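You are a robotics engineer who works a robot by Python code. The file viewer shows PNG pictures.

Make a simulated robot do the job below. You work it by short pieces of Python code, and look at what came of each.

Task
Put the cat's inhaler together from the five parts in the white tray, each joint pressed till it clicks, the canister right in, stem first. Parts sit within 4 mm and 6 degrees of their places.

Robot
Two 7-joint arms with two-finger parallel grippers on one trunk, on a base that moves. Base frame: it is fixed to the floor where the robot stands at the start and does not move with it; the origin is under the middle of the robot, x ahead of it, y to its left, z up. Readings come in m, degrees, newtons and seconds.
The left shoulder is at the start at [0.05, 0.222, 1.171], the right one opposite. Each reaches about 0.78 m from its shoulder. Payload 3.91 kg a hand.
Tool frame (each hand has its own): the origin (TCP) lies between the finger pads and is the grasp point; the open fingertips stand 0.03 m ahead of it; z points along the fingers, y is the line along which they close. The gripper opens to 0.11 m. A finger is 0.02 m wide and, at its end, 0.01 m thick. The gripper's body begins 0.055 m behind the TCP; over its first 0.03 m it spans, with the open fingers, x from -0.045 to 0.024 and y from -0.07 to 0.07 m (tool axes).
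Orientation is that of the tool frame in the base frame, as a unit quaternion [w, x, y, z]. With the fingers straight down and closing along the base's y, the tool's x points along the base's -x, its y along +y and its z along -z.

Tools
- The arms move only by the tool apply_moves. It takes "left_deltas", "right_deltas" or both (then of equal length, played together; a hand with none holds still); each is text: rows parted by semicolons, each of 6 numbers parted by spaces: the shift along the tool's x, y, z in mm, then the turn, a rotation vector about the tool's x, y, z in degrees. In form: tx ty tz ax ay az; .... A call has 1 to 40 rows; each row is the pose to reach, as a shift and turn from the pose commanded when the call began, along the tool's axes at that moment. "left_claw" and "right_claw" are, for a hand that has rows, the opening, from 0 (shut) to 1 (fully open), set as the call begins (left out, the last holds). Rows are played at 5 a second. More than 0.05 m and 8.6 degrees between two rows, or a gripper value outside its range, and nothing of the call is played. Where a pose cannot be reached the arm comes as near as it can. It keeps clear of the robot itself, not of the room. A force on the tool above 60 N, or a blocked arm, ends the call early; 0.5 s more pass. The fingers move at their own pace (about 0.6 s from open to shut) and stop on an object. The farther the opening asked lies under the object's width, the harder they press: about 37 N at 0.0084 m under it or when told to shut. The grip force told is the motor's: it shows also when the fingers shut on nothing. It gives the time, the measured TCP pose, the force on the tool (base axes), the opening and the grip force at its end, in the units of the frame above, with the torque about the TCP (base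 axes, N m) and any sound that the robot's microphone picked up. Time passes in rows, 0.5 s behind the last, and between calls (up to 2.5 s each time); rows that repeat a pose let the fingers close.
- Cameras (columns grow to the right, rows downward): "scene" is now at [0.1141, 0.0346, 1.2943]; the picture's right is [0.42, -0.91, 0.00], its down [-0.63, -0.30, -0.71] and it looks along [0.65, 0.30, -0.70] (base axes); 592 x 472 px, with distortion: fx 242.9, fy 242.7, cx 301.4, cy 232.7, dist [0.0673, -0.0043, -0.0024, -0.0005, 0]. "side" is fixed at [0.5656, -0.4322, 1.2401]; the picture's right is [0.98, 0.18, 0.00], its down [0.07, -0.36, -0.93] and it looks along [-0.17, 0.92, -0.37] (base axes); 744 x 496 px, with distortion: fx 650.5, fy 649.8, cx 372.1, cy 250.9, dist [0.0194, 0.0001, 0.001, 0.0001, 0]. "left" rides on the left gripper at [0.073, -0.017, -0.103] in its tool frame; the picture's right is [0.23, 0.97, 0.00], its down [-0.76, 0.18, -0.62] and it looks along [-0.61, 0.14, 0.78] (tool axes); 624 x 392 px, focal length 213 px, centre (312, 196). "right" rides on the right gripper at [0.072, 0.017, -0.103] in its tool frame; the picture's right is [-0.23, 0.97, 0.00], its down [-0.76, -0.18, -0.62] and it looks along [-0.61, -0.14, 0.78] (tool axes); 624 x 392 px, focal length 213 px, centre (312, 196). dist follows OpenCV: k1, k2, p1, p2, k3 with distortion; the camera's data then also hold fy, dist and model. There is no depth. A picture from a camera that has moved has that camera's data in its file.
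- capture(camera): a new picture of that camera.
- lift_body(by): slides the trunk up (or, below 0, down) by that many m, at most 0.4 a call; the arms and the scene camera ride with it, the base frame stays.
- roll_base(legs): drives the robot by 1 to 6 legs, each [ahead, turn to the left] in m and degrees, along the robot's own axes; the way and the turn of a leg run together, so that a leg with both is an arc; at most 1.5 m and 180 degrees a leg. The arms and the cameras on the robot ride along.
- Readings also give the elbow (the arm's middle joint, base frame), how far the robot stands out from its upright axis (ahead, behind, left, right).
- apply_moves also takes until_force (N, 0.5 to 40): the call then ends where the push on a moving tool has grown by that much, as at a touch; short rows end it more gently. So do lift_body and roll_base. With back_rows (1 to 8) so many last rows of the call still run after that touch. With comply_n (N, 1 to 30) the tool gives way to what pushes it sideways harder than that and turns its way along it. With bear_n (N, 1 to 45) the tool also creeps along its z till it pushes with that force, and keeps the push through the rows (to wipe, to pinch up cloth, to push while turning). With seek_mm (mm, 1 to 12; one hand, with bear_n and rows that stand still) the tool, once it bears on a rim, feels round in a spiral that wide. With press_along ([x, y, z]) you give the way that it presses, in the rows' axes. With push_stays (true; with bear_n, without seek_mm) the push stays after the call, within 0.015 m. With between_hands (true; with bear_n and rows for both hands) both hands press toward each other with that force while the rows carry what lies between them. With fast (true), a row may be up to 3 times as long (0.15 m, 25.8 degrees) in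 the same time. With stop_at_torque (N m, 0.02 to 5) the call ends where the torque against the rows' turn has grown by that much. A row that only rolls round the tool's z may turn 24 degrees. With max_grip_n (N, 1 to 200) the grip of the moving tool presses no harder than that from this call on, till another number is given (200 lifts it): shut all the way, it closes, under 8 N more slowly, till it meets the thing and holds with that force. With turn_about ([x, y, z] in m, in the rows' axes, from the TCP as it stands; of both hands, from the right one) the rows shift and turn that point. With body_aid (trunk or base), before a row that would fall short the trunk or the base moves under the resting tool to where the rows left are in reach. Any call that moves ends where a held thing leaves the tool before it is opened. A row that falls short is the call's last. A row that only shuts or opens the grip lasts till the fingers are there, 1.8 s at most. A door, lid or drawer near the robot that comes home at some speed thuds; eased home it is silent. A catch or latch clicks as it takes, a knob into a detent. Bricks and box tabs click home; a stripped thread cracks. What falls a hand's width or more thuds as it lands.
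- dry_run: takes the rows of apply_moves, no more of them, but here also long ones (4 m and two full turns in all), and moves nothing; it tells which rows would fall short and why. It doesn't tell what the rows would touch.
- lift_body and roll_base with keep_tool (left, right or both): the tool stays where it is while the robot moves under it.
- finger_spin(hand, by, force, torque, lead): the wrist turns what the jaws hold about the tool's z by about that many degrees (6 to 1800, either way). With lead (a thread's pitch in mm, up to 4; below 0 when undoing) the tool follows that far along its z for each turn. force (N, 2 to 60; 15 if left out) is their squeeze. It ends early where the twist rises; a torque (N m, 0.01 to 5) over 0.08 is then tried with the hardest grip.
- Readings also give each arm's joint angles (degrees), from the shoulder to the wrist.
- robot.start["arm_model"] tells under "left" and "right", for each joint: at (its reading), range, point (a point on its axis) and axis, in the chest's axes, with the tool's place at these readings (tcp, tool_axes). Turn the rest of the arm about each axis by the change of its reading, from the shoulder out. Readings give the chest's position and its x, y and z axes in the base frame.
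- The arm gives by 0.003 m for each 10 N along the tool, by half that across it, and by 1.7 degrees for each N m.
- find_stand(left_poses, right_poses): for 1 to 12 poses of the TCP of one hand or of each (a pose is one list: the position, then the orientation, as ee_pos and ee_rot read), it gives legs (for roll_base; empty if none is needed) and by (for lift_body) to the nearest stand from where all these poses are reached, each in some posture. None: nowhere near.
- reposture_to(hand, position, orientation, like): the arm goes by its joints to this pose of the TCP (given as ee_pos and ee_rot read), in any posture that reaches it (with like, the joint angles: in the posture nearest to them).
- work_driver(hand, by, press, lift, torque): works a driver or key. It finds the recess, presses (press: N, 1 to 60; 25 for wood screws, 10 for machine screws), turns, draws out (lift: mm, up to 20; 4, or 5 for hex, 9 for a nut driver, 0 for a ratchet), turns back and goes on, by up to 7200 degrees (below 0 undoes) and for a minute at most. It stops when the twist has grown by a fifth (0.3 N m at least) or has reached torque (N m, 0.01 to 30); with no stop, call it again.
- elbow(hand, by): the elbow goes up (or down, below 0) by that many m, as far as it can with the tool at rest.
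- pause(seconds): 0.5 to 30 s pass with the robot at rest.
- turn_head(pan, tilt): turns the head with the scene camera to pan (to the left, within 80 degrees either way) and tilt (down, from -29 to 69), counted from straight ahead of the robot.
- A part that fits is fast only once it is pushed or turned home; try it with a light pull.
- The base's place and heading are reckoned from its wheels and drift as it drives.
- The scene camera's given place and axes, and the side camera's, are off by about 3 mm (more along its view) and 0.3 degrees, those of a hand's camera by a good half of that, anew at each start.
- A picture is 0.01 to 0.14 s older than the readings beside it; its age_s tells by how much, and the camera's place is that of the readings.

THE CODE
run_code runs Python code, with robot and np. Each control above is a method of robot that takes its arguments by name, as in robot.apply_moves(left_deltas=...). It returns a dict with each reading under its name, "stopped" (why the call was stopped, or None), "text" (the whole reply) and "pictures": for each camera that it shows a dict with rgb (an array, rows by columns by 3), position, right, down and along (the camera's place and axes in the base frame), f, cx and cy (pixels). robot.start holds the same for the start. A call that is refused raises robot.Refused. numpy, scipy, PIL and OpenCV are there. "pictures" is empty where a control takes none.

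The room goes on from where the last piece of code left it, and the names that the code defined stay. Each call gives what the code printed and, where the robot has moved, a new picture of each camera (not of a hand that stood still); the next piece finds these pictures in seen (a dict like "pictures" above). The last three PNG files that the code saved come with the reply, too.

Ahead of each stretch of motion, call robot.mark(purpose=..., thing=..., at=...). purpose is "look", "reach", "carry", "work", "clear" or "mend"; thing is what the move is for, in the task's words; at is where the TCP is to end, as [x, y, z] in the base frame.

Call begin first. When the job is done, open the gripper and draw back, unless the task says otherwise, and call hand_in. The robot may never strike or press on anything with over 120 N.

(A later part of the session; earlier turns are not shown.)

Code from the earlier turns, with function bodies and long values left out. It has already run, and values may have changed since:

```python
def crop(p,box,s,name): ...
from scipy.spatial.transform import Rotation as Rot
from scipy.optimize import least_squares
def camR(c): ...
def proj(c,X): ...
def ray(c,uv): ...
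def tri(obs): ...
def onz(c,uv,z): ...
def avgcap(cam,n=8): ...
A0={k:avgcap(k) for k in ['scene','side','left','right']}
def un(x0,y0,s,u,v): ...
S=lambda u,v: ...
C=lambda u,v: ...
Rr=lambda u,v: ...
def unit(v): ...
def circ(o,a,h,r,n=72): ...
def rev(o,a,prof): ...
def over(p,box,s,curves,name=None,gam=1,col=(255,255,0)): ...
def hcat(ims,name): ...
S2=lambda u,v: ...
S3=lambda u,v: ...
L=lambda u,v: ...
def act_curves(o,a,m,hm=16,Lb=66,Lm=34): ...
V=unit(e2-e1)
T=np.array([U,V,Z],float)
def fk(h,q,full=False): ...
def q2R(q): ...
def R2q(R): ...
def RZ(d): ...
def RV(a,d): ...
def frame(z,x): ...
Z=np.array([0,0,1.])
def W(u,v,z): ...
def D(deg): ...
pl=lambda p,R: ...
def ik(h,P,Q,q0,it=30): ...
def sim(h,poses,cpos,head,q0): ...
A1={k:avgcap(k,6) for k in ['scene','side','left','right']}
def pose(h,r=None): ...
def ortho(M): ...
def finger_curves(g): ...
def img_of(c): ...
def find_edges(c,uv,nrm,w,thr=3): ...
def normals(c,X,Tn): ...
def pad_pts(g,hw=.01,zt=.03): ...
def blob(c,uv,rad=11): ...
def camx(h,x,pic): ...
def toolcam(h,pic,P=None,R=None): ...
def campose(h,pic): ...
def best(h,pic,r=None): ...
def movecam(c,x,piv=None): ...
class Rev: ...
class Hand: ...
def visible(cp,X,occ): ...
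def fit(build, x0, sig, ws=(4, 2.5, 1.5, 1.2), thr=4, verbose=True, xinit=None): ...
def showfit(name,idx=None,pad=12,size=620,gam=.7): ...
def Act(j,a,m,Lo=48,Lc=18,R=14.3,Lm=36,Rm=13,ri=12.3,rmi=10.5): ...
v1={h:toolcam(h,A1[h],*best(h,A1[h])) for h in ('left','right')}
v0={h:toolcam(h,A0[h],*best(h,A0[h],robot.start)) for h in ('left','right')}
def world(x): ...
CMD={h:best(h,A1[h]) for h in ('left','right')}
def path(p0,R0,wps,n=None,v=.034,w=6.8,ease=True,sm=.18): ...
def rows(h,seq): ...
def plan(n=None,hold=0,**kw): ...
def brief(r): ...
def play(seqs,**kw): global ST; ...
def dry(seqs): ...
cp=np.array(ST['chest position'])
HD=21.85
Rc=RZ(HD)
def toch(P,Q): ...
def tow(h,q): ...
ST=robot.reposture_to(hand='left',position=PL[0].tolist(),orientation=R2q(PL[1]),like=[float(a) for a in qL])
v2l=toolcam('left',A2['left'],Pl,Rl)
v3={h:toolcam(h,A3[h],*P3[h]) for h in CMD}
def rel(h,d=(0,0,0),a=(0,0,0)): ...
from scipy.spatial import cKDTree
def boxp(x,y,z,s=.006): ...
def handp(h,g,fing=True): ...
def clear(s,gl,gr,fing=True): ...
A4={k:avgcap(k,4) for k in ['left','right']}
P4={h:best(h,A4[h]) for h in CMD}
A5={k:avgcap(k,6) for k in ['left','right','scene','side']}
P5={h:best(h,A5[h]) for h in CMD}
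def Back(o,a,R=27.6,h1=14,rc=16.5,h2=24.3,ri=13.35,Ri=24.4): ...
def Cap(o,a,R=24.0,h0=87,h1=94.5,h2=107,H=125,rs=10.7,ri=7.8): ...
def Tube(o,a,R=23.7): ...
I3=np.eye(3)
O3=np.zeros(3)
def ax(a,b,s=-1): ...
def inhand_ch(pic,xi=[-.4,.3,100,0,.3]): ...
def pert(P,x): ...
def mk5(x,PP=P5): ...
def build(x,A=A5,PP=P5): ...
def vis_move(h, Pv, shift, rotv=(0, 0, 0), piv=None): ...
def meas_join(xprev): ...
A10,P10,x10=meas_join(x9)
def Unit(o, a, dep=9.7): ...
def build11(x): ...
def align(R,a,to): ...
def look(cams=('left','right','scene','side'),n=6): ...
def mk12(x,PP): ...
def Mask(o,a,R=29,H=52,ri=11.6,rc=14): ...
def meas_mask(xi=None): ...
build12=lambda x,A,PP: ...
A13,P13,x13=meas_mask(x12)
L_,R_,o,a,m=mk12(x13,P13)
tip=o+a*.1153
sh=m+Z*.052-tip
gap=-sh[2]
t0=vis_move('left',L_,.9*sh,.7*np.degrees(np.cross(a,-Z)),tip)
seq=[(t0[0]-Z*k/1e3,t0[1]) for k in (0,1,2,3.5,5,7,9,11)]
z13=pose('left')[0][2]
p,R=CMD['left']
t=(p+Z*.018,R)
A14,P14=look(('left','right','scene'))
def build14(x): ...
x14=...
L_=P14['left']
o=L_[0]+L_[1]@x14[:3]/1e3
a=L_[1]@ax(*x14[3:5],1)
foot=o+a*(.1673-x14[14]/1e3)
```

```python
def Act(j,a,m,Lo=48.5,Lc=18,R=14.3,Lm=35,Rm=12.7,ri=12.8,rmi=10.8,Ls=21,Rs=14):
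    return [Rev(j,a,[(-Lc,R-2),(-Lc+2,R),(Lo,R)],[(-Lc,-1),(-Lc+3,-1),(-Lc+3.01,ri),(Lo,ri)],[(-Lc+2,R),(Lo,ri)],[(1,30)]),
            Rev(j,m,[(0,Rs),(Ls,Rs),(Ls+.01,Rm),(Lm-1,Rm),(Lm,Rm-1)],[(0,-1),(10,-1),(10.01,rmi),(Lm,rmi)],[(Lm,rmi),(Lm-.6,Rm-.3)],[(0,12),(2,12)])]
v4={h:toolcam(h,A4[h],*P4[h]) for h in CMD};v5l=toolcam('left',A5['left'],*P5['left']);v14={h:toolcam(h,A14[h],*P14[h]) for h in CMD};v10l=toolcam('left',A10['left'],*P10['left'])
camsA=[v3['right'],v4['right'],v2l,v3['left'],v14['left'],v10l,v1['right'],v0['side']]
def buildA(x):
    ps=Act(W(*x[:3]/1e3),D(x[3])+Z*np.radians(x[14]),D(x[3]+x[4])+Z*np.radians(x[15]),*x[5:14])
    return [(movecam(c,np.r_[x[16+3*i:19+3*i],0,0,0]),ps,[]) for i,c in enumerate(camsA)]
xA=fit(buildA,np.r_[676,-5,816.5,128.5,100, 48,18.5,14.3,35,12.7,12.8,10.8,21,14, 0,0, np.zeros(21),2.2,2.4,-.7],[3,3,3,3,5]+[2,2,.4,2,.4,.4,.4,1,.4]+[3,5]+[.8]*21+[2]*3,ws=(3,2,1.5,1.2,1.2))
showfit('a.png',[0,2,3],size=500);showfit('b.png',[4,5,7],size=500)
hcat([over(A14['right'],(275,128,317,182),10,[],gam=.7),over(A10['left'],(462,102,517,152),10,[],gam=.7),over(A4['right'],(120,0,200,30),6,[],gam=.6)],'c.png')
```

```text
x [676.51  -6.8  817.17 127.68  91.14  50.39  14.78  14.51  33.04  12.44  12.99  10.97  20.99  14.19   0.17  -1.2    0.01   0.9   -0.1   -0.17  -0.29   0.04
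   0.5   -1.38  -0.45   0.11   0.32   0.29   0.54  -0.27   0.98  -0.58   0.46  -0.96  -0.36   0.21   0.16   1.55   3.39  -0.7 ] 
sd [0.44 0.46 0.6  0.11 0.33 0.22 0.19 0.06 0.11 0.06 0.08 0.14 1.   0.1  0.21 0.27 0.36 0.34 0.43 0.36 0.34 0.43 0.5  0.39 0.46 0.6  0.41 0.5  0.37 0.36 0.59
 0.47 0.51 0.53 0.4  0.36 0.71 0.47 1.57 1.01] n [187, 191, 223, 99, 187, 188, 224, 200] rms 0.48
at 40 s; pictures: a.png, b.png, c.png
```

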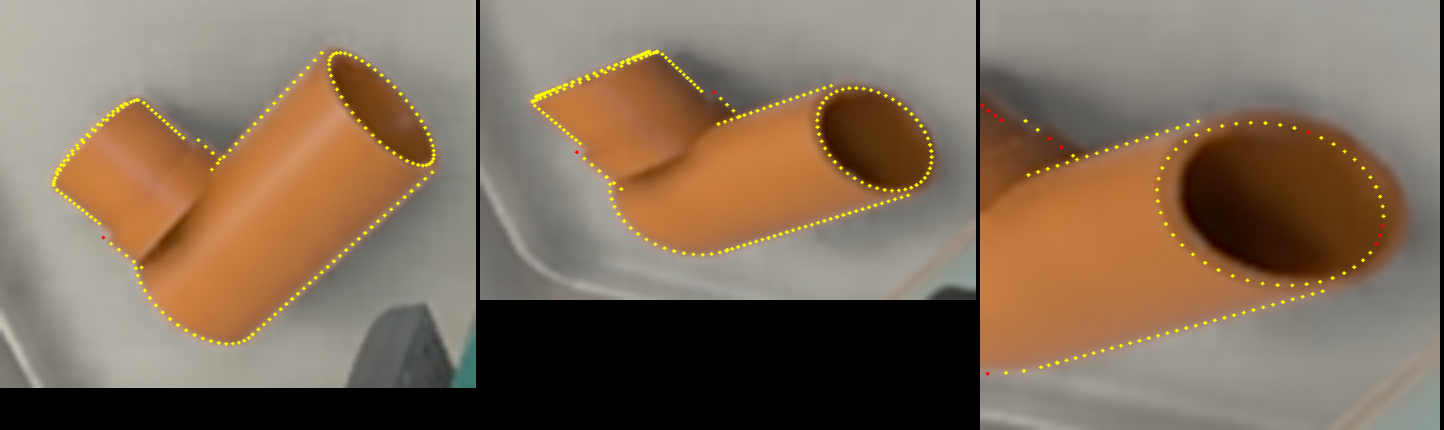

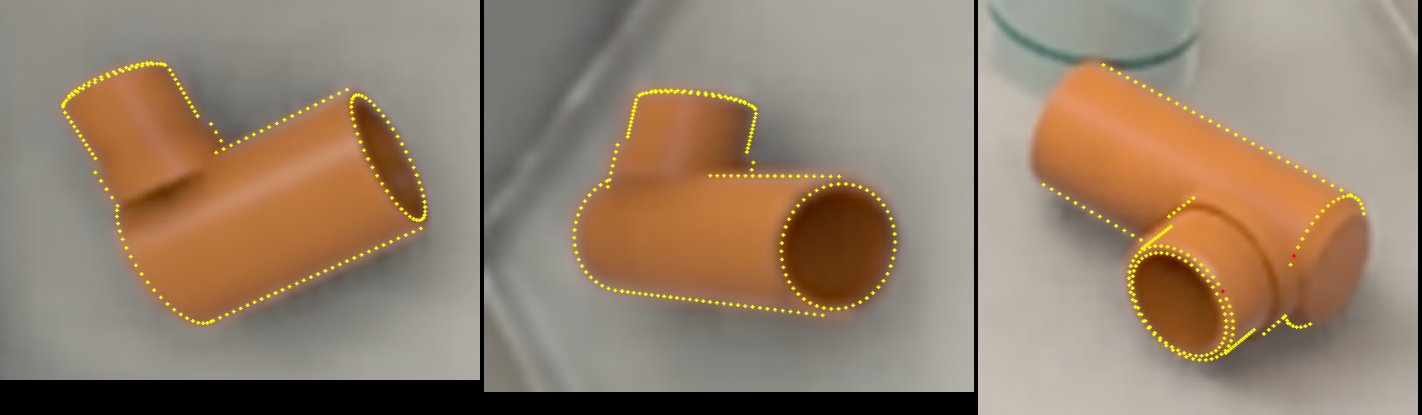

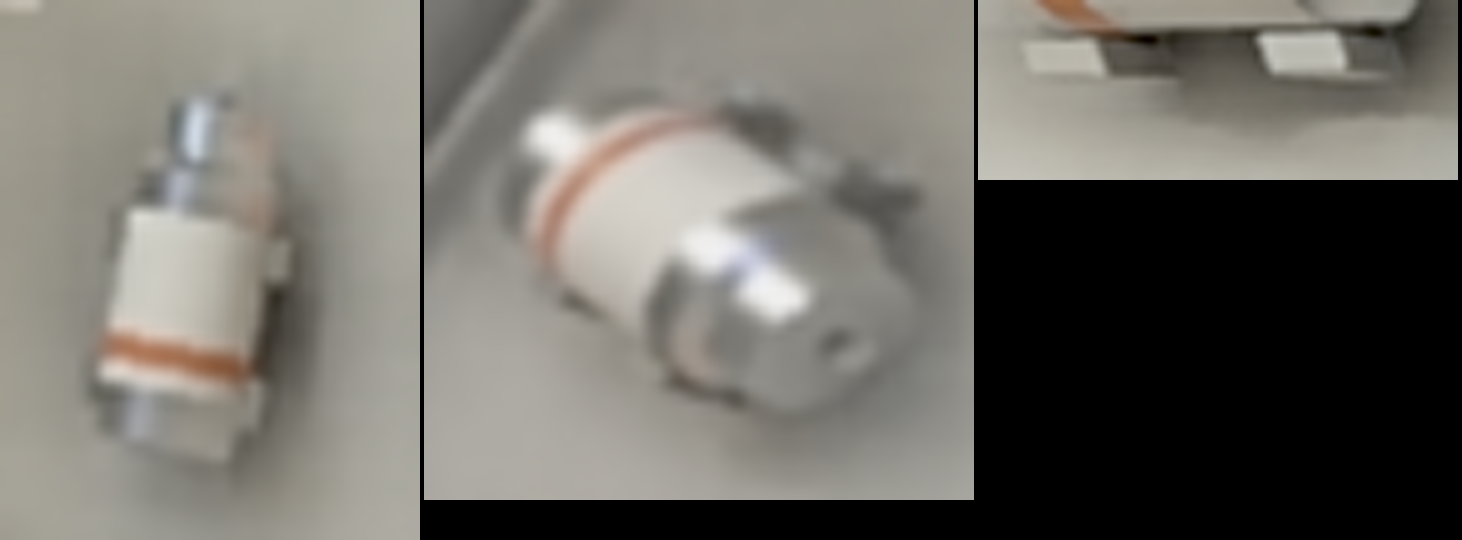

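```python
def Can(o,a,R=11.6,l0=10,s0=13,s1=17,l1=38,h1=43,h2=47,h3=56,rf=9,hs=63):
    return Rev(o,a,[(0,R-1.2),(1.2,R),(l0,R),(l1,R),(h1,R),(h2,rf),(h3,rf),(h3+.01,1.5),(hs,1.5)],[],[(1.2,R),(l0,R),(s0,R),(s1,R),(l1,R),(h3,rf)],[(2,20),(5,4)])
v14s=movecam(A14['scene'],[3,-2.5,1,0,0,0])
camsC=[v14['right'],v1['right'],v2l,v10l,v5l,movecam(v0['side'],[1.8,3,-.7,0,0,0]),movecam(v1['scene'],[2.8,-3.1,1.4,0,0,0]),v3['left']]
def buildC(x):
    ps=[Can(W(*x[:3]/1e3),D(x[3]),*x[4:13])]
    return [(movecam(c,np.r_[x[13+3*i:16+3*i],0,0,0]),ps,[]) for i,c in enumerate(camsC)]
xC=fit(buildC,np.r_[566.5,-35,817,90, 11.6,10,13,17,38,43,47,56,9,np.zeros(24)],[3,3,3,3,.5]+[2]*7+[1]+[.9]*24,ws=(3,2,1.5,1.2,1.2))
showfit('a.png',[0,1,2],size=500);showfit('b.png',[3,5,6],size=500)
over(A0['side'],(430,405,490,480),14,[],'c.png',gam=.6)
```

```text
x [567.13 -36.12 816.9   89.5   11.75  10.06  13.58  18.03  38.32  43.    47.    56.19   8.93   0.85   0.38  -0.13  -0.33  -0.28   0.11   0.3   -1.35   0.44
  -0.37   0.58  -0.85  -0.73  -0.08  -0.68  -0.25   0.42   0.84   0.39   0.28   0.37   0.05   0.15  -0.09] 
sd [0.35 0.44 0.54 0.13 0.04 0.17 0.17 0.16 0.16 2.   2.   0.18 0.07 0.46 0.41 0.81 0.38 0.41 0.81 0.44 0.5  0.56 0.43 0.64 0.61 0.44 0.67 0.6  0.37 0.79 0.66
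 0.54 0.4  0.78 0.72 0.62 0.68] n [197, 216, 145, 216, 218, 218, 216, 7] rms 0.43
at 40 s; pictures: a.png, b.png, c.png
```

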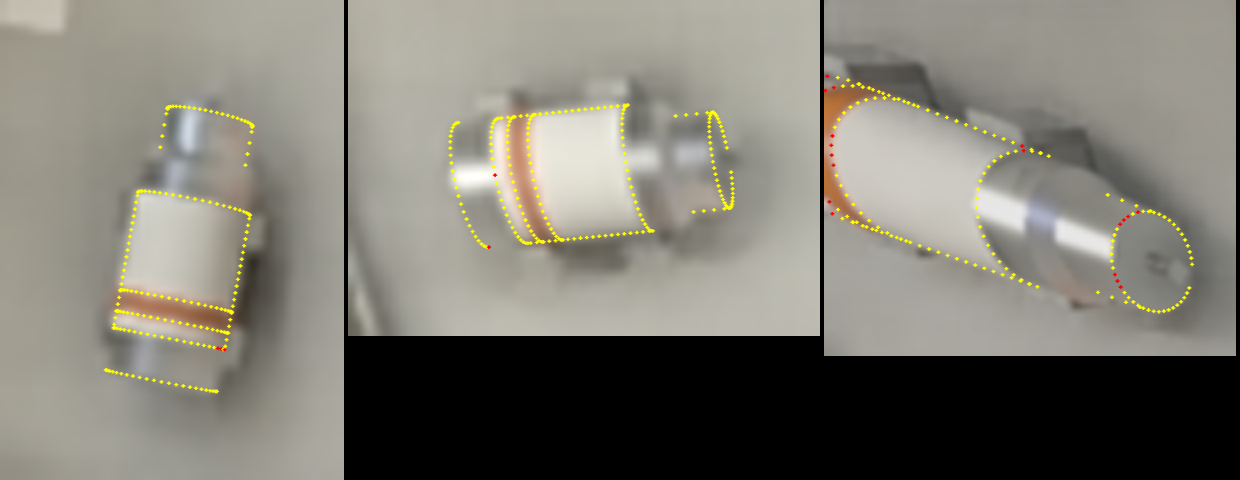

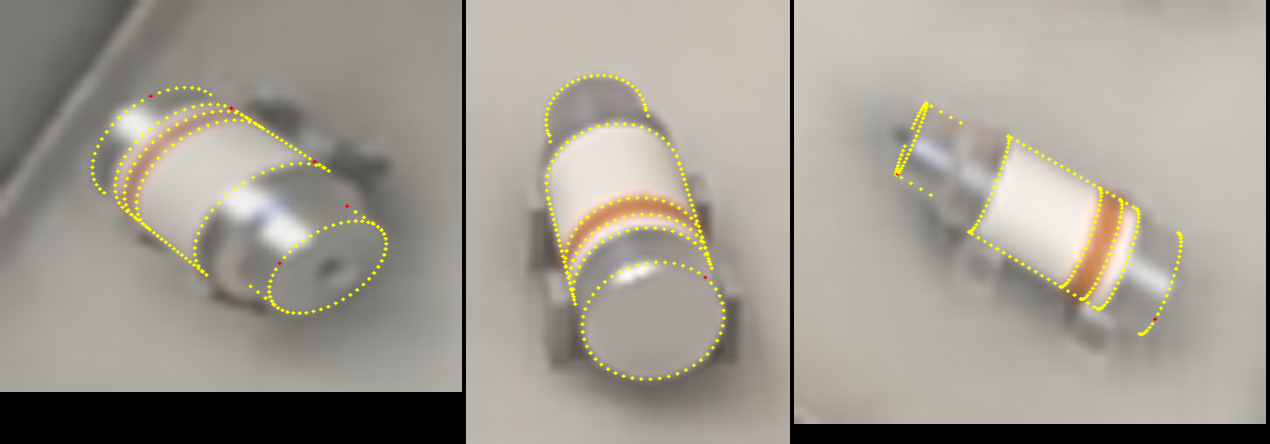

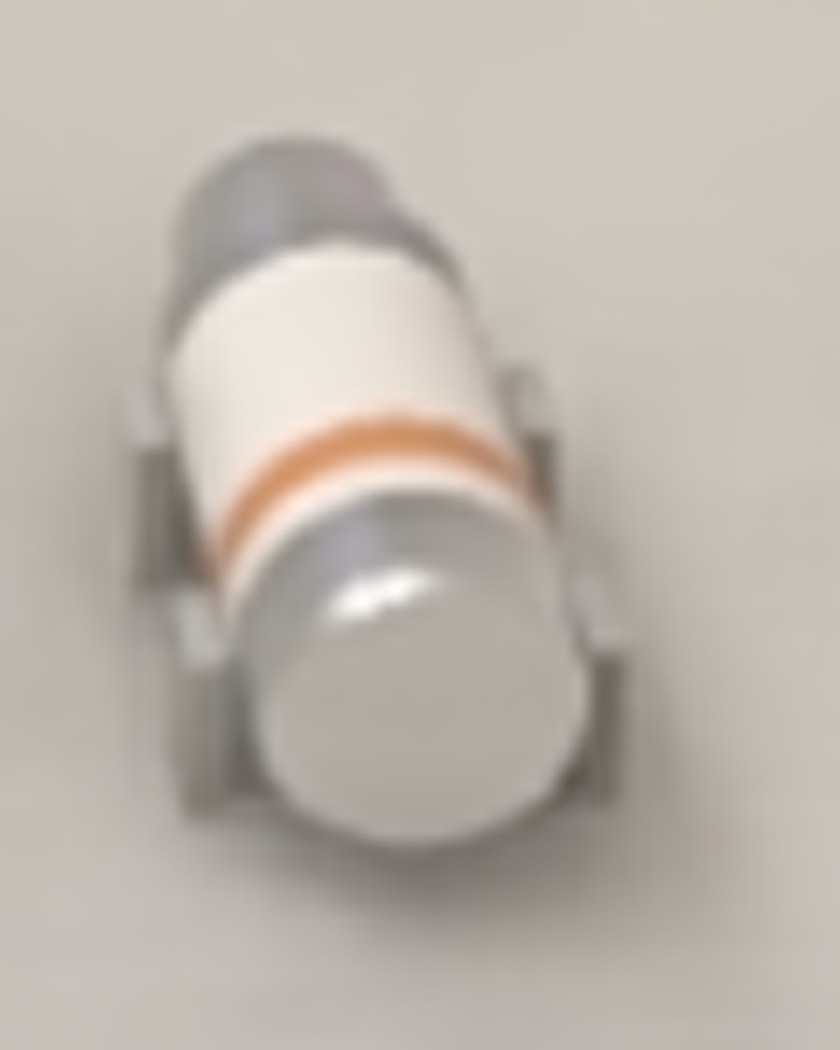

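```python
cC=[v[0] for v in buildC(xC)];c0=W(*xC[:3]/1e3)
def boxc(u,v,z):
    o=[]
    for zz in z: o.append(np.array([c0+W(a,b,zz)/1e3 for a,b in [(u[0],v[0]),(u[1],v[0]),(u[1],v[1]),(u[0],v[1]),(u[0],v[0])]]))
    for a in u:
        for b in v: o.append(np.array([c0+W(a,b,zz)/1e3 for zz in z]))
    return o
s_=lambda u,v:(cC[5],un(430,405,14,u,v));l_=lambda u,v:(cC[2],un(0,0,6,u,v));r_=lambda u,v:(v4['right'],un(120,0,6,u-978,v))
for nm,o in [('near post 2 top',[s_(148,420),l_(258,187)]),('far post1 top',[s_(600,620),r_(1065,57)]),('far post2 top',[s_(525,402),r_(1303,52)])]:
    X,e=tri(o);print(nm,T@(X-c0)*1e3,e)
print('foot',[T@(onz(*s_(*p),.802)-c0)*1e3 for p in [(183,820),(620,805),(133,588)]])
cur=[]
for u_ in ((-15,-12.3),(12.3,15)):
    for v_ in ((6,14),(28,36)): cur+=boxc(u_,v_,(-15,-2))
hcat([over(cC[5],(430,405,490,480),10,cur,gam=.6),over(cC[2],(0,0,100,90),8,cur,gam=.6)],'a.png')
qL=ST['left_joint angles'];qR=ST['right_joint angles']
for az,el,al,ar in [(190,35,45,45),(190,50,45,45),(200,30,40,40),(170,35,45,45)]:
    ao_=D(az)*np.cos(np.radians(el))+Z*np.sin(np.radians(el));dn=unit(-Z+ao_*ao_[2]);sdv=D(az-90)
    zr=dn*np.cos(np.radians(ar))+sdv*np.sin(np.radians(ar));zl=dn*np.cos(np.radians(al))-sdv*np.sin(np.radians(al))
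    M=W(.55,.05,.99);print(az,el)
    sim('left',[('can',W(.567,-.035,.843),frame(-Z,V)),('ins',M+ao_*.07-zl*.025,frame(zl,-ao_)),('in',M+ao_*.02-zl*.025,frame(zl,-ao_))],cp,HD,qL)
    sim('right',[('act',W(.661,.014,.838),frame(-Z,D(128))),('ins',M-ao_*.024-zr*.02,frame(zr,ao_)),('mouth',W(.645,.125,1.02),frame(D(110),D(200))),('lay',W(.6,.2,.85),frame(-Z,D(180)))],cp,HD,qR)
```

```text
near post 2 top [-13.9463  34.9965  -0.5513] [array([-0.1,  0. ]), array([0. , 0.2])]
far post1 top [14.753  10.617  -0.7282] [array([-0., -0.]), array([0., 0.])]
far post2 top [14.6421 35.3622 -0.5999] [array([0.2, 0. ]), array([-0.1, -0.5])]
foot [array([-15.2205,   8.3999, -14.8972]), array([ 16.4202,   7.9693, -14.8972]), array([-14.5901,  34.1459, -14.8972])]
190 35
left can [  76.   -5. -101.   82.   77.  -79.   -8.] err 0.000 elbow [0.5088 0.2411 1.0942]
left ins [ 69.  41. -70. 118. 118. -64. -94.] err 0.000 elbow [0.4201 0.4537 1.0936]
left in [  65.   37.  -68.  108.  117.  -68. -102.] err 0.000 elbow [0.4247 0.4401 1.073 ]
right act [  80.   21. -103.   86.  -98.   72.  -53.] err 0.000 elbow [ 0.5694 -0.2448  1.1175]
right ins [  69.   38.  -76.   96.  -55.   73. -118.] err 0.000 elbow [ 0.5342 -0.3276  1.0882]
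right mouth [  46.   20.  -48.   79.  -51.   64. -168.] err 0.000 elbow [ 0.5041 -0.2523  0.9822]
right lay [  75.  -12.  -96.   61. -102.   80.  -98.] err 0.000 elbow [ 0.5436 -0.0783  1.0924]
190 50
left can [  76.   -5. -101.   82.   77.  -79.   -8.] err 0.000 elbow [0.5088 0.2411 1.0942]
left ins [ 64.  36. -63. 108. 127. -73. -92.] err 0.000 elbow [0.4267 0.4357 1.0685]
left in [ 59.  32. -61.  99. 123. -78. -98.] err 0.000 elbow [0.4277 0.4193 1.0444]
right act [  80.   21. -103.   86.  -98.   72.  -53.] err 0.000 elbow [ 0.5694 -0.2448  1.1175]
right ins [  66.   34.  -75.   87.  -47.   80. -115.] err 0.000 elbow [ 0.5368 -0.3098  1.0712]
right mouth [  46.   20.  -47.   79.  -51.   64. -168.] err 0.000 elbow [ 0.5032 -0.2511  0.9808]
right lay [  74.  -12.  -95.   61. -103.   81.  -98.] err 0.000 elbow [ 0.5432 -0.0785  1.0906]
200 30
left can [  76.   -5. -101.   82.   77.  -79.   -8.] err 0.000 elbow [0.5088 0.2411 1.0942]
left ins [ 75.  40. -74. 124. 107. -58. -79.] err 0.000 elbow [0.4266 0.4541 1.1147]
left in [ 71.  40. -73. 115. 109. -61. -90.] err 0.000 elbow [0.4245 0.4507 1.0972]
right act [  80.   21. -103.   86.  -98.   72.  -53.] err 0.000 elbow [ 0.5694 -0.2448  1.1175]
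right ins [  74.   31.  -78.   90.  -56.   82. -126.] err 0.000 elbow [ 0.5528 -0.2952  1.1033]
right mouth [  46.   20.  -48.   79.  -50.   64. -169.] err 0.000 elbow [ 0.5045 -0.2529  0.9829]
right lay [  75.  -12.  -96.   61. -102.   80.  -97.] err 0.000 elbow [ 0.5438 -0.0782  1.0932]
170 35
left can [  76.   -5. -101.   82.   77.  -79.   -8.] err 0.000 elbow [0.5088 0.2411 1.0942]
left ins [  70.   33.  -68.  105.  127.  -83. -112.] err 0.000 elbow [0.4446 0.4243 1.0877]
left in [  67.   27.  -67.   93.  123.  -87. -118.] err 0.000 elbow [0.457  0.3986 1.0723]
right act [  80.   21. -103.   86.  -98.   72.  -53.] err 0.000 elbow [ 0.5694 -0.2448  1.1175]
right ins [  68.   48.  -77.  111.  -63.   53. -100.] err 0.000 elbow [ 0.5048 -0.3758  1.0951]
right mouth [  46.   20.  -48.   79.  -50.   63. -169.] err 0.000 elbow [ 0.5046 -0.253   0.983 ]
right lay [  75.  -12.  -96.   61. -102.   80.  -97.] err 0.000 elbow [ 0.5438 -0.0782  1.0933]
at 40 s; pictures: a.png
```

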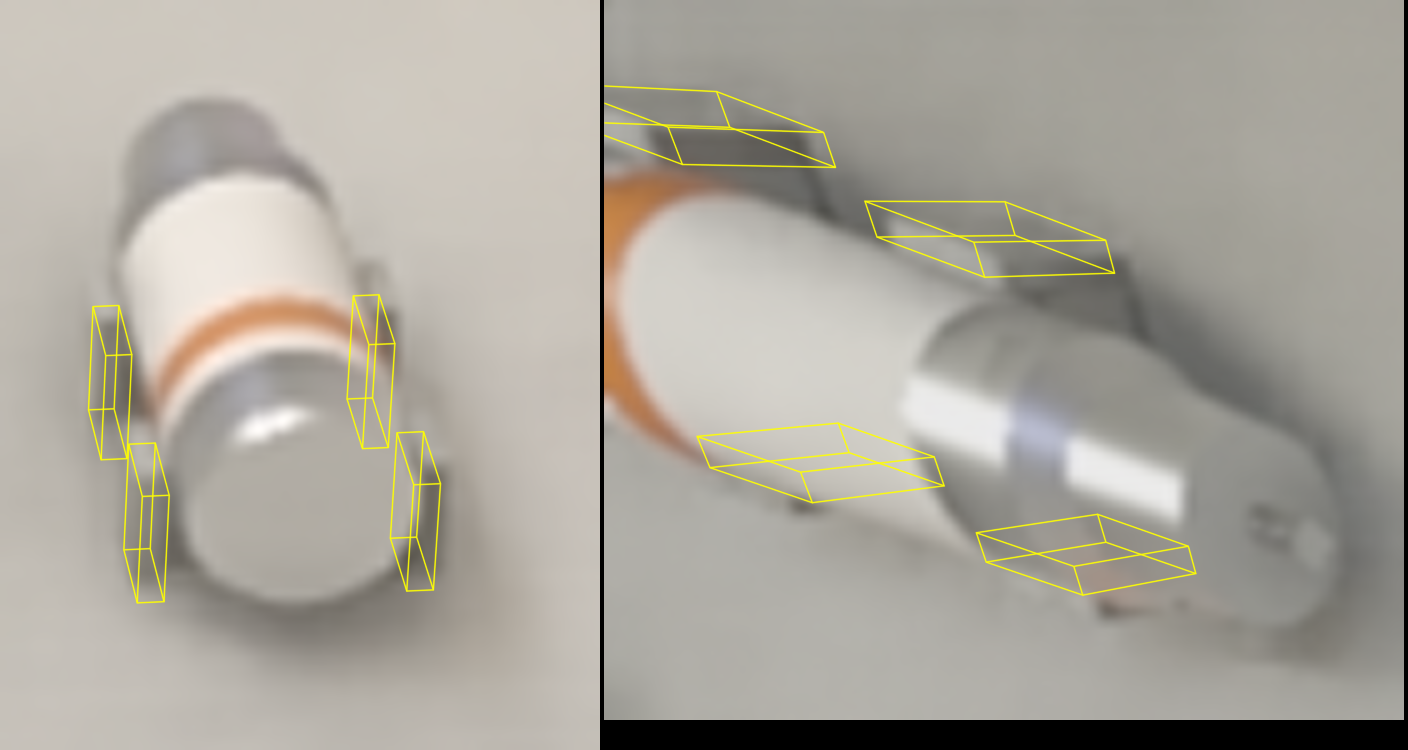

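```python
aj=W(*xA[:3]/1e3);aa=D(xA[3]);am=D(xA[3]+90)
RRa=frame(-Z,aa);PRa=aj+aa*.0275+Z*.021     # axis 9 mm behind the fingertips
cd=D(89.7);RLc=frame(-Z,cd);PLc=c0+cd*(-.0035)+Z*.021
TW=W(.6606,.1507,.802)
def insposes(M,az,el,al,ar,back=.07):
    ao_=D(az)*np.cos(np.radians(el))+Z*np.sin(np.radians(el));dn=unit(-Z+ao_*ao_[2]);sdv=D(az-90)
    zr=dn*np.cos(np.radians(ar))+sdv*np.sin(np.radians(ar));zl=dn*np.cos(np.radians(al))-sdv*np.sin(np.radians(al))
    return (M-ao_*.023-zr*.021,frame(zr,ao_)),(M+ao_*back-zl*.021,frame(zl,-ao_)),(M+ao_*.009-zl*.021,frame(zl,-ao_))
hl=handp('left',.03);hr=handp('right',.03)
def dist(a,b,hl=hl): return cKDTree(hl@a[1].T+a[0]).query(hr@b[1].T+b[0])[0].min()
def twd(h,P):
    X=(hl if h=='left' else hr)@P[1].T+P[0];d=np.hypot(np.maximum(np.linalg.norm((X-TW)[:,:2],axis=1)-.029,0),np.maximum(X[:,2]-.981,0));return d.min()
print('tower clearance at picks',twd('right',(PRa,RRa)),twd('left',(PLc,RLc)))
hlb=handp('left',.03,False)
for M in (W(.68,-.03,1.0),W(.69,-.03,.96),W(.70,-.02,.94),W(.66,-.06,.98)):
  for az,el,al,ar in [(185,20,50,40),(180,10,50,40),(170,15,55,35),(185,30,45,50)]:
    Ri,Lp,Li=insposes(M,az,el,al,ar)
    sq=path(PLc,RLc,[(PLc+Z*.04,RLc),Lp],n=20)
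    ql,e1=ik('left',*toch(*Li),[65,37,-68,108,117,-68,-102]);qr,e2=ik('right',*toch(*Ri),[69,38,-76,96,-55,73,-118])
    print(T@M,az,el,al,ar,'path %.3f'%min(dist(a,Ri) for a in sq),'in %.3f'%dist(Li,Ri,hlb),'tower %.3f'%min(twd('left',a) for a in sq+[Li]),np.round(ql),np.round(qr),round(e1+e2,3))
```

```text
tower clearance at picks 0.012689231898279852 0.09099838938293071
[ 0.68 -0.03  1.  ] 185 20 50 40 path 0.041 in 0.014 tower 0.016 [  71.   12.  -68.   72.  110.  -70. -123.] [  76.   39.  -72.   75.  -60.   85. -136.] 0.0
[ 0.68 -0.03  1.  ] 180 10 50 40 path 0.016 in 0.014 tower 0.015 [  71.   13.  -67.   75.  106.  -69. -130.] [  76.   45.  -72.   87.  -66.   74. -132.] 0.0
[ 0.68 -0.03  1.  ] 170 15 55 35 path 0.012 in 0.014 tower 0.003 [  69.    6.  -61.   61.  112.  -82. -143.] [  79.   46.  -75.   89.  -68.   73. -119.] 0.0
[ 0.68 -0.03  1.  ] 185 30 45 50 path 0.032 in 0.023 tower 0.016 [  75.    6.  -70.   59.  117.  -80. -122.] [  71.   38.  -69.   69.  -51.   86. -137.] 0.0
[ 0.69 -0.03  0.96] 185 20 50 40 path 0.041 in 0.014 tower 0.001 [  68.   10.  -68.   66.  109.  -70. -129.] [  73.   36.  -72.   70.  -62.   83. -141.] 0.0
[ 0.69 -0.03  0.96] 180 10 50 40 path 0.016 in 0.014 tower 0.002 [  67.   11.  -67.   70.  105.  -68. -136.] [  72.   44.  -72.   83.  -68.   71. -137.] 0.0
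[ 0.69 -0.03  0.96] 170 15 55 35 path 0.015 in 0.014 tower 0.000 [  66.    4.  -61.   53.  110.  -82. -149.] [  75.   44.  -77.   85.  -69.   70. -124.] 0.0
[ 0.69 -0.03  0.96] 185 30 45 50 path 0.046 in 0.023 tower 0.002 [  72.    4.  -70.   53.  115.  -80. -128.] [  68.   35.  -69.   62.  -54.   86. -142.] 0.0
[ 0.7  -0.02  0.94] 185 20 50 40 path 0.047 in 0.014 tower 0.000 [  66.    9.  -67.   62.  109.  -71. -133.] [  71.   33.  -72.   64.  -64.   83. -144.] 0.0
[ 0.7  -0.02  0.94] 180 10 50 40 path 0.021 in 0.014 tower 0.000 [  66.   10.  -66.   66.  104.  -69. -140.] [  70.   40.  -73.   79.  -69.   70. -139.] 0.0
[ 0.7  -0.02  0.94] 170 15 55 35 path 0.021 in 0.014 tower 0.000 [  66.    2.  -59.   47.  108.  -84. -154.] [  74.   41.  -77.   81.  -70.   69. -126.] 0.0
[ 0.7  -0.02  0.94] 185 30 45 50 path 0.050 in 0.023 tower 0.000 [  71.    2.  -69.   47.  114.  -81. -133.] [  67.   31.  -68.   56.  -55.   87. -145.] 0.0
[ 0.66 -0.06  0.98] 185 20 50 40 path 0.031 in 0.014 tower 0.026 [  70.   10.  -71.   75.  108.  -65. -120.] [  72.   45.  -72.   81.  -60.   83. -138.] 0.0
[ 0.66 -0.06  0.98] 180 10 50 40 path 0.021 in 0.014 tower 0.027 [  70.   11.  -71.   78.  104.  -64. -127.] [  72.   52.  -71.   93.  -66.   72. -134.] 0.0
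[ 0.66 -0.06  0.98] 170 15 55 35 path 0.008 in 0.014 tower 0.012 [  67.    5.  -65.   65.  111.  -76. -140.] [  75.   53.  -75.   95.  -68.   71. -121.] 0.0
[ 0.66 -0.06  0.98] 185 30 45 50 path 0.026 in 0.023 tower 0.026 [  73.    5.  -72.   64.  115.  -75. -119.] [  67.   45.  -68.   75.  -51.   85. -139.] 0.0
at 40 s; pictures: none, as the robot has not moved
```

```python
def cartd(h,q):
    p,R,pts,axs=fk(h,q,True);e=T@(Rc@pts[3]+cp);w=T@(Rc@pts[5]+cp);s=T@(Rc@pts[1]+cp)
    X=np.vstack([np.linspace(s,e,10),np.linspace(e,w,10)])
    return np.linalg.norm(np.maximum(np.c_[.52-X[:,0],X[:,1]+.228,X[:,2]-.955],0),axis=1).min()
def ikz(h,P,Q,q0,ez):
    P,Q=toch(P,Q)
    def f(q):
        p,R,pts,axs=fk(h,q,True);return np.r_[P-p,.3*Rot.from_matrix(Q@R.T).as_rotvec(),.3*(pts[3][2]+cp[2]-ez)]
    s=least_squares(f,q0);return s.x,s.cost
for tw in ((.645,.205),(.59,.205)):
  for th in (30,50,70,90,110):
    Q=frame(D(th),D(th+90));P=W(*tw,1.003)+Q@[.0275,0,-.021]
    for ez in (.98,1.03,1.08,1.13):
        q,c_=ikz('right',P,Q,[50,30,-60,100,-70,40,-140],ez)
        print(tw,th,ez,np.round(q),np.round(tow('right',q)[2],2),'cart %.3f'%cartd('right',q))
```

```text
(0.645, 0.205) 30 0.98 [  50.    3.  -89.  103.  -37.  -75. -187.] [ 0.51 -0.16  0.98] cart 0.075
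(0.645, 0.205) 30 1.03 [  62.    2. -100.  103.  -30.  -82. -177.] [ 0.54 -0.15  1.03] cart 0.109
(0.645, 0.205) 30 1.08 [  73.   -1. -109.  103.  -22.  -87. -166.] [ 0.56 -0.13  1.08] cart 0.157
(0.645, 0.205) 30 1.13 [  84.   -6. -118.  103.  -13.  -90. -155.] [ 0.56 -0.11  1.13] cart 0.210
(0.645, 0.205) 50 0.98 [  49.   16.  -84.  110.  -33.  -47. -190.] [ 0.51 -0.23  0.98] cart 0.028
(0.645, 0.205) 50 1.03 [  62.   16.  -96.  110.  -33.  -54. -176.] [ 0.54 -0.22  1.03] cart 0.075
(0.645, 0.205) 50 1.08 [  73.   13. -108.  110.  -31.  -61. -164.] [ 0.56 -0.21  1.08] cart 0.127
(0.645, 0.205) 50 1.13 [  84.    9. -118.  110.  -29.  -66. -153.] [ 0.58 -0.18  1.13] cart 0.176
(0.645, 0.205) 70 0.98 [  46.   24.  -74.  107.  -12.  -15. -208.] [ 0.5  -0.27  0.98] cart 0.032
(0.645, 0.205) 70 1.03 [  59.   25.  -89.  107.  -39.  -21. -170.] [ 0.53 -0.27  1.03] cart 0.072
(0.645, 0.205) 70 1.08 [  72.   24. -103.  107.  -49.  -29. -150.] [ 0.56 -0.26  1.08] cart 0.111
(0.645, 0.205) 70 1.13 [  84.   20. -116.  107.  -52.  -38. -137.] [ 0.57 -0.24  1.13] cart 0.151
(0.645, 0.205) 90 0.98 [  45.   23.  -64.   96.  -57.   23. -161.] [ 0.5  -0.27  0.98] cart 0.029
(0.645, 0.205) 90 1.03 [  58.   27.  -82.   96.  -15.   15. -194.] [ 0.53 -0.28  1.03] cart 0.070
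(0.645, 0.205) 90 1.08 [  71.   27.  -98.   96.   36.   17. -237.] [ 0.55 -0.28  1.08] cart 0.108
(0.645, 0.205) 90 1.13 [  83.   24. -114.   96.   65.   26. -257.] [ 0.57 -0.26  1.13] cart 0.143
(0.645, 0.205) 110 0.98 [  47.   15.  -54.   77.  -50.   57. -171.] [ 0.51 -0.22  0.98] cart 0.028
(0.645, 0.205) 110 1.03 [  59.   20.  -75.   77.  -25.   49. -185.] [ 0.54 -0.25  1.03] cart 0.073
(0.645, 0.205) 110 1.08 [  72.   21.  -95.   77.   -0.   46. -200.] [ 0.56 -0.25  1.08] cart 0.113
(0.645, 0.205) 110 1.13 [  83.   19. -113.   77.   25.   49. -216.] [ 0.57 -0.23  1.13] cart 0.151
(0.59, 0.205) 30 0.98 [  51.   -0.  -96.  108.  -39.  -86. -187.] [ 0.5  -0.14  0.98] cart 0.090
(0.59, 0.205) 30 1.03 [  63.   -3. -105.  108.  -30.  -93. -177.] [ 0.53 -0.13  1.03] cart 0.126
(0.59, 0.205) 30 1.08 [  74.   -6. -113.  108.  -21.  -98. -166.] [ 0.55 -0.11  1.08] cart 0.174
(0.59, 0.205) 30 1.13 [  84.  -11. -120.  108.  -11. -101. -154.] [ 0.55 -0.08  1.13] cart 0.222
(0.59, 0.205) 50 0.98 [  50.   14.  -91.  117.  -36.  -58. -188.] [ 0.51 -0.22  0.98] cart 0.030
(0.59, 0.205) 50 1.03 [  62.   12. -103.  117.  -34.  -66. -176.] [ 0.54 -0.2   1.03] cart 0.079
(0.59, 0.205) 50 1.08 [  74.    9. -112.  117.  -31.  -72. -166.] [ 0.56 -0.18  1.08] cart 0.132
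(0.59, 0.205) 50 1.13 [  84.    4. -121.  117.  -26.  -78. -155.] [ 0.57 -0.16  1.13] cart 0.187
(0.59, 0.205) 70 0.98 [  46.   24.  -81.  116.  -25.  -25. -197.] [ 0.5  -0.27  0.98] cart 0.034
(0.59, 0.205) 70 1.03 [  60.   25.  -95.  116.  -38.  -32. -174.] [ 0.53 -0.27  1.03] cart 0.072
(0.59, 0.205) 70 1.08 [  72.   22. -108.  116.  -43.  -40. -158.] [ 0.56 -0.25  1.08] cart 0.113
(0.59, 0.205) 70 1.13 [  84.   18. -120.  116.  -45.  -48. -146.] [ 0.57 -0.23  1.13] cart 0.155
(0.59, 0.205) 90 0.98 [  44.   27.  -71.  107.  -71.   13. -148.] [ 0.49 -0.28  0.98] cart 0.033
(0.59, 0.205) 90 1.03 [  58.   29.  -87.  107.   10.    5. -220.] [ 0.52 -0.29  1.03] cart 0.069
(0.59, 0.205) 90 1.08 [  71.   28. -102.  107.   73.   14. -275.] [ 0.55 -0.28  1.08] cart 0.106
(0.59, 0.205) 90 1.13 [  83.   25. -116.  107.  -93.  -26. -101.] [ 0.57 -0.27  1.13] cart 0.141
(0.59, 0.205) 110 0.98 [  46.   21.  -62.   91.  -48.   45. -170.] [ 0.5  -0.26  0.98] cart 0.028
(0.59, 0.205) 110 1.03 [  59.   25.  -80.   91.  -24.   38. -186.] [ 0.53 -0.27  1.03] cart 0.071
(0.59, 0.205) 110 1.08 [  71.   25.  -97.   91.    3.   36. -205.] [ 0.55 -0.27  1.08] cart 0.109
(0.59, 0.205) 110 1.13 [  83.   23. -113.   91.   29.   39. -223.] [ 0.57 -0.25  1.13] cart 0.145
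at 40 s; pictures: none, as the robot has not moved
```

```python
RRa=frame(-Z,-aa);TW=W(.65,.2,.802)
def insposes(M,az,el,al,ar,back=.07):
    ao_=D(az)*np.cos(np.radians(el))+Z*np.sin(np.radians(el));dn=unit(-Z+ao_*ao_[2]);sdv=D(az-90)
    zr=dn*np.cos(np.radians(ar))+sdv*np.sin(np.radians(ar));zl=dn*np.cos(np.radians(al))-sdv*np.sin(np.radians(al))
    return (M-ao_*.023-zr*.021,frame(zr,-ao_)),(M+ao_*back-zl*.021,frame(zl,-ao_)),(M+ao_*.009-zl*.021,frame(zl,-ao_))
for M in (W(.66,-.03,1.0),W(.66,-.04,.98),W(.64,-.05,1.0)):
  for az,el,al,ar in [(185,15,55,50),(180,10,50,55),(190,15,50,55)]:
    Ri,Lp,Li=insposes(M,az,el,al,ar)
    sq=path(PLc,RLc,[(PLc+Z*.04,RLc),Lp],n=20)
    ql,e1=ik('left',*toch(*Li),[65,37,-68,108,117,-68,-102]);qr,e2=ik('right',*toch(*Ri),[69,38,-76,96,-55,73,60])
    print(T@M,az,el,al,ar,'path %.3f'%min(dist(a,Ri) for a in sq),'in %.3f'%dist(Li,Ri,hlb),'tower %.3f'%min(twd('left',a) for a in sq+[Li]),np.round(ql),np.round(qr),'cart %.3f'%cartd('right',qr))
# set-down path for the left hand, turn of the right hand
sh=TW-foot;sh[2]=0
tl1=vis_move('left',P14['left'],sh,.7*np.degrees(np.cross(a,-Z)),foot);tl2=(tl1[0]-Z*.0115,tl1[1])
wr=[(W(.65,-.02,.985),frame(-Z+.15*V,D(35))),(PRa+Z*.065,RRa)]
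s=plan(right=wr,w=7.2);n=len(s['right'])
sl=path(*CMD['left'],[tl1,tl2],n=12,v=.008);s['left']=sl+[sl[-1]]*(n-12)
print(n,clear(s,.033,.05));dry(s)
```

```text
[ 0.66 -0.03  1.  ] 185 15 55 50 path 0.033 in 0.040 tower 0.050 [  67.   18.  -67.   84.  107.  -62. -122.] [ 69.  47. -68.  87. -57.  73.  41.] cart 0.147
[ 0.66 -0.03  1.  ] 180 10 50 55 path 0.033 in 0.040 tower 0.056 [  70.   15.  -68.   82.  105.  -67. -127.] [ 65.  53. -65.  94. -58.  63.  41.] cart 0.142
[ 0.66 -0.03  1.  ] 190 15 50 55 path 0.032 in 0.040 tower 0.061 [  71.   18.  -71.   87.  103.  -60. -113.] [ 66.  45. -65.  83. -54.  76.  34.] cart 0.135
[ 0.66 -0.04  0.98] 185 15 55 50 path 0.034 in 0.040 tower 0.047 [  66.   16.  -68.   83.  106.  -60. -123.] [ 67.  48. -68.  86. -57.  73.  38.] cart 0.140
[ 0.66 -0.04  0.98] 180 10 50 55 path 0.035 in 0.040 tower 0.055 [  69.   14.  -70.   80.  104.  -65. -128.] [ 62.  53. -65.  93. -58.  62.  37.] cart 0.134
[ 0.66 -0.04  0.98] 190 15 50 55 path 0.033 in 0.040 tower 0.058 [  70.   17.  -73.   85.  103.  -58. -114.] [ 64.  46. -64.  82. -54.  77.  31.] cart 0.127
[ 0.64 -0.05  1.  ] 185 15 55 50 path 0.015 in 0.040 tower 0.064 [  68.   17.  -70.   89.  105.  -58. -117.] [ 68.  53. -67.  93. -56.  73.  41.] cart 0.151
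[ 0.64 -0.05  1.  ] 180 10 50 55 path 0.016 in 0.040 tower 0.069 [  71.   15.  -71.   86.  104.  -64. -122.] [ 62.  58. -64. 100. -57.  62.  40.] cart 0.147
[ 0.64 -0.05  1.  ] 190 15 50 55 path 0.015 in 0.040 tower 0.075 [  72.   18.  -74.   91.  101.  -57. -108.] [ 64.  51. -64.  89. -53.  76.  34.] cart 0.138
29 [84, 87, 91, 92, 93, 92, 92, 93, 96, 98, 101, 107, 101, 94, 89, 87, 85, 84, 81, 75, 70, 67, 66, 67, 69, 72, 73, 72, 72]
every row is in reach
at 40 s; pictures: scene, side
```

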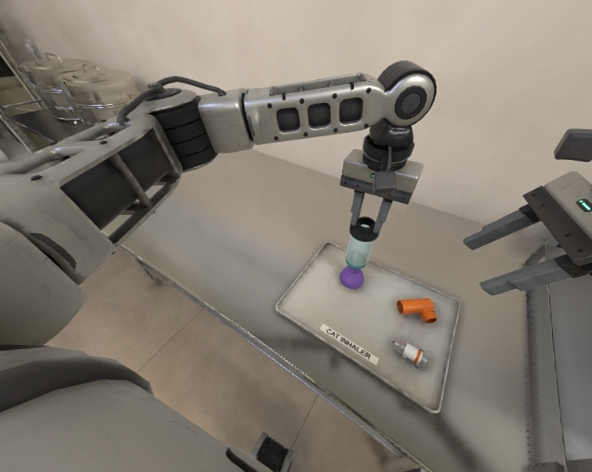

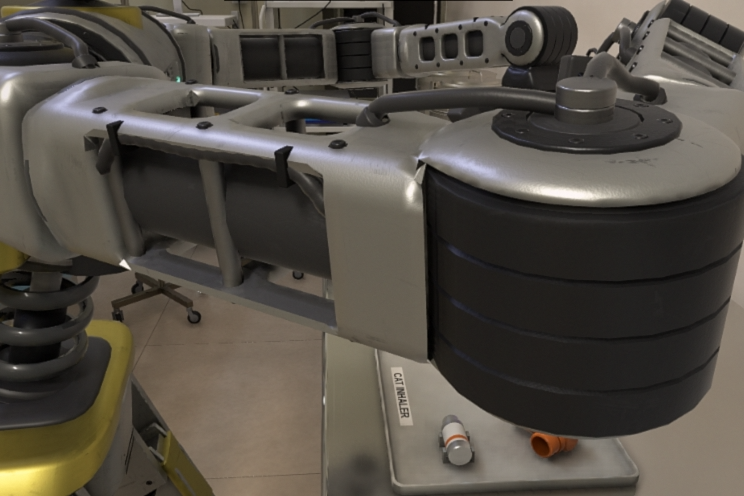

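```python
tl2=(tl1[0]-Z*.011,tl1[1])
wr=[(W(.65,-.02,.98),frame(-Z+.15*V,D(35))),(PRa+Z*.04,RRa)]
s=plan(right=wr,w=7.2);n=len(s['right'])
sl=path(*CMD['left'],[tl1,tl2],n=12,v=.008);s['left']=sl+[sl[-1]]*(n-12)
robot.mark(purpose="carry",thing="chamber with mask, to stand in the tray (right hand goes to the orange actuator)",at=tl2[0].tolist())
r=play(s,right_claw=.045/.11)
A15,P15=look(('left','right','scene'))
c=toolcam('right',A15['right'],*P15['right'])
ACT=dict(Lo=50.4,Lc=15,R=14.5,Lm=33,Rm=12.45,ri=13,rmi=11,Ls=20.5,Rs=14.2)
xa=fit(lambda x:[(c,Act(W(*x[:3]/1e3),D(x[3]),D(x[3]+x[4]),**ACT),[Hand(*P15['right'],.045)])],[676.5,-6.8,817,127.7,90.5],[2,2,.6,2,2],ws=(3,2,1.5,1.2))
showfit('a.png')
```

```text
t 46.7 stopped: None
  left uvz [ 651.9  198.1 1001.5] -cmd [ 0.1 -2.3  1.2] [-0.31 -0.16  0.1 ] F [ 0.1 -0.  -0.9] M [-0.03  0.04  0.  ] open 0.0328 37.1 q [86.8, 30.7, -81.9, 91.6, 88.2, -96.9, 58.0] elb [0.47 0.42 1.16]
  right uvz [659.9  14.8 877.1] -cmd [ 0.2 -0.2 -1.1] [-0.28 -0.22 -0.24] F [-0.4  0.3  0.5] M [-0.01 -0.02 -0.01] open 0.0447 0.0 q [88.7, 21.1, -107.9, 89.2, -91.4, 71.8, 128.7] elb [ 0.57 -0.25  1.16]
  > left joints allow a turn about the tool's z of: [230.0, -110.0]
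  > right joints allow a turn about the tool's z of: [40.0, -300.0]
  > chest position: [0.1916, 0.068, 1.1715]
x [674.91  -6.42 816.39 127.4   90.59] 
sd [0.1  0.11 0.35 0.23 0.39] n [143] rms 0.45
at 47 s; pictures: scene, right, left, side, a.png
```

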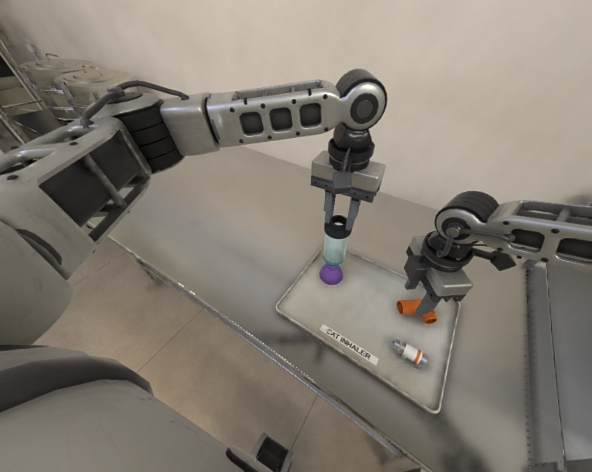

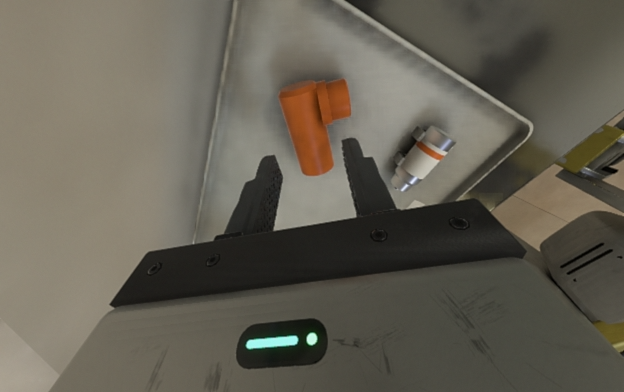

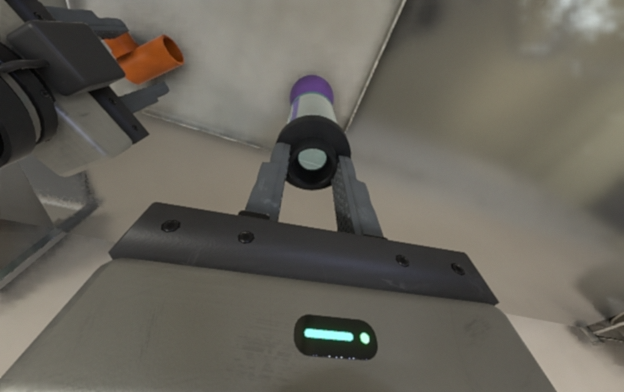

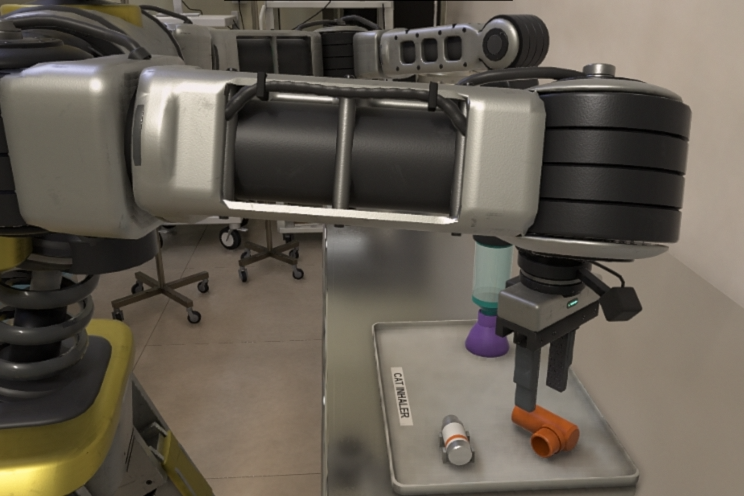

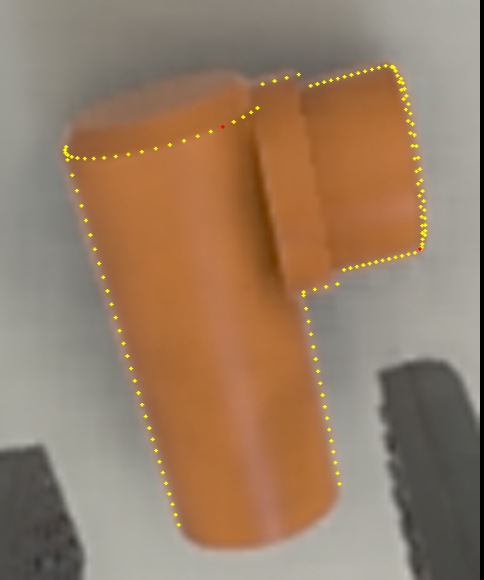

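```python
cl=toolcam('left',A1['left']);d_=ray(cl,(190.1,147.6));print('finger step',(cl['position']+d_*(.0115-cl['position'][0])/d_[0])*1e3)
def Act(j,a,m,Lo=50.4,Lc=13,R=14.5,Lm=33,Rm=12.45,ri=13,rmi=11,Ls=19.8,Rs=14.2):
    return [Rev(j,a,[(-Lc-4,R-2.5),(-Lc,R),(Lo,R)],[(-Lc-4,-1),(-Lc,-1),(-Lc+.01,ri),(Lo,ri)],[(-Lc,R),(Lo,ri),(Lo,R)],[(1,30)]),
            Rev(j,m,[(0,Rs),(Ls,Rs),(Ls+.01,Rm),(Lm-1,Rm),(Lm,Rm-1)],[(0,-1),(10,-1),(10.01,rmi),(Lm,rmi)],[(Lm,rmi),(Lm-.6,Rm-.3)],[(0,12),(2,12)])]
aj=W(*xa[:3]/1e3);aa=D(127.5);RRa=frame(-Z,-aa);PRa=aj+aa*.032+Z*.0225
def to_vis(h,Pv,P,R):
    return (CMD[h][0]+P-Pv[0],R@Pv[1].T@CMD[h][1])
tr=to_vis('right',P15['right'],PRa,RRa);tr=(tr[0],ortho(tr[1]+RRa))
robot.mark(purpose="reach",thing="orange actuator",at=PRa.tolist())
r=play(plan(right=[tr],left=[(CMD['left'][0]-Z*.001,CMD['left'][1])],n=5))
A16,P16=look(('left','right'))
def inhand_act(pic,x0,g=.029):
    c=toolcam('right',pic)
    def b(x):
        Q=Rot.from_rotvec(np.radians(x[3:6])).as_matrix();return [(c,Act(x[:3]/1e3,-Q[:,0],Q[:,1]),[Hand(O3,I3,g)])]
    return fit(b,x0,[2,2,2,3,3,3],ws=(4,3,2,1.5,1.2))
xr=inhand_act(A16['right'],[32,0,22.5,0,0,0],.045);showfit('a.png')
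```

```text
finger step [ 11.5    -66.7706  -2.4948]
t 48.1 stopped: None
  left uvz [ 651.6  199.4 1001.4] -cmd [-0.2 -1.   2.1] [-0.3  -0.05  0.1 ] F [0.7 0.6 2.5] M [-0.02  0.06  0.04] open 0.0328 37.2 q [86.8, 30.8, -81.8, 91.6, 88.2, -96.9, 57.8] elb [0.47 0.42 1.16]
  right uvz [656.5  17.5 841.9] -cmd [ 1.1 -2.2  2.2] [-0.4  -0.27 -0.24] F [ 0.4 -0.2 -0.5] M [0.02 0.03 0.01] open 0.0447 0.1 q [84.7, 19.4, -109.5, 86.4, -94.1, 68.6, 129.1] elb [ 0.57 -0.23  1.14]
  > left joints allow a turn about the tool's z of: [230.0, -110.0]
  > right joints allow a turn about the tool's z of: [40.0, -300.0]
  > chest position: [0.1913, 0.0678, 1.1715]
x [30.88 -0.17 23.08  1.41  3.83 -0.32] 
sd [0.14 0.06 0.29 0.76 0.39 0.12] n [153] rms 0.43
at 48 s; pictures: scene, right, side, a.png
```

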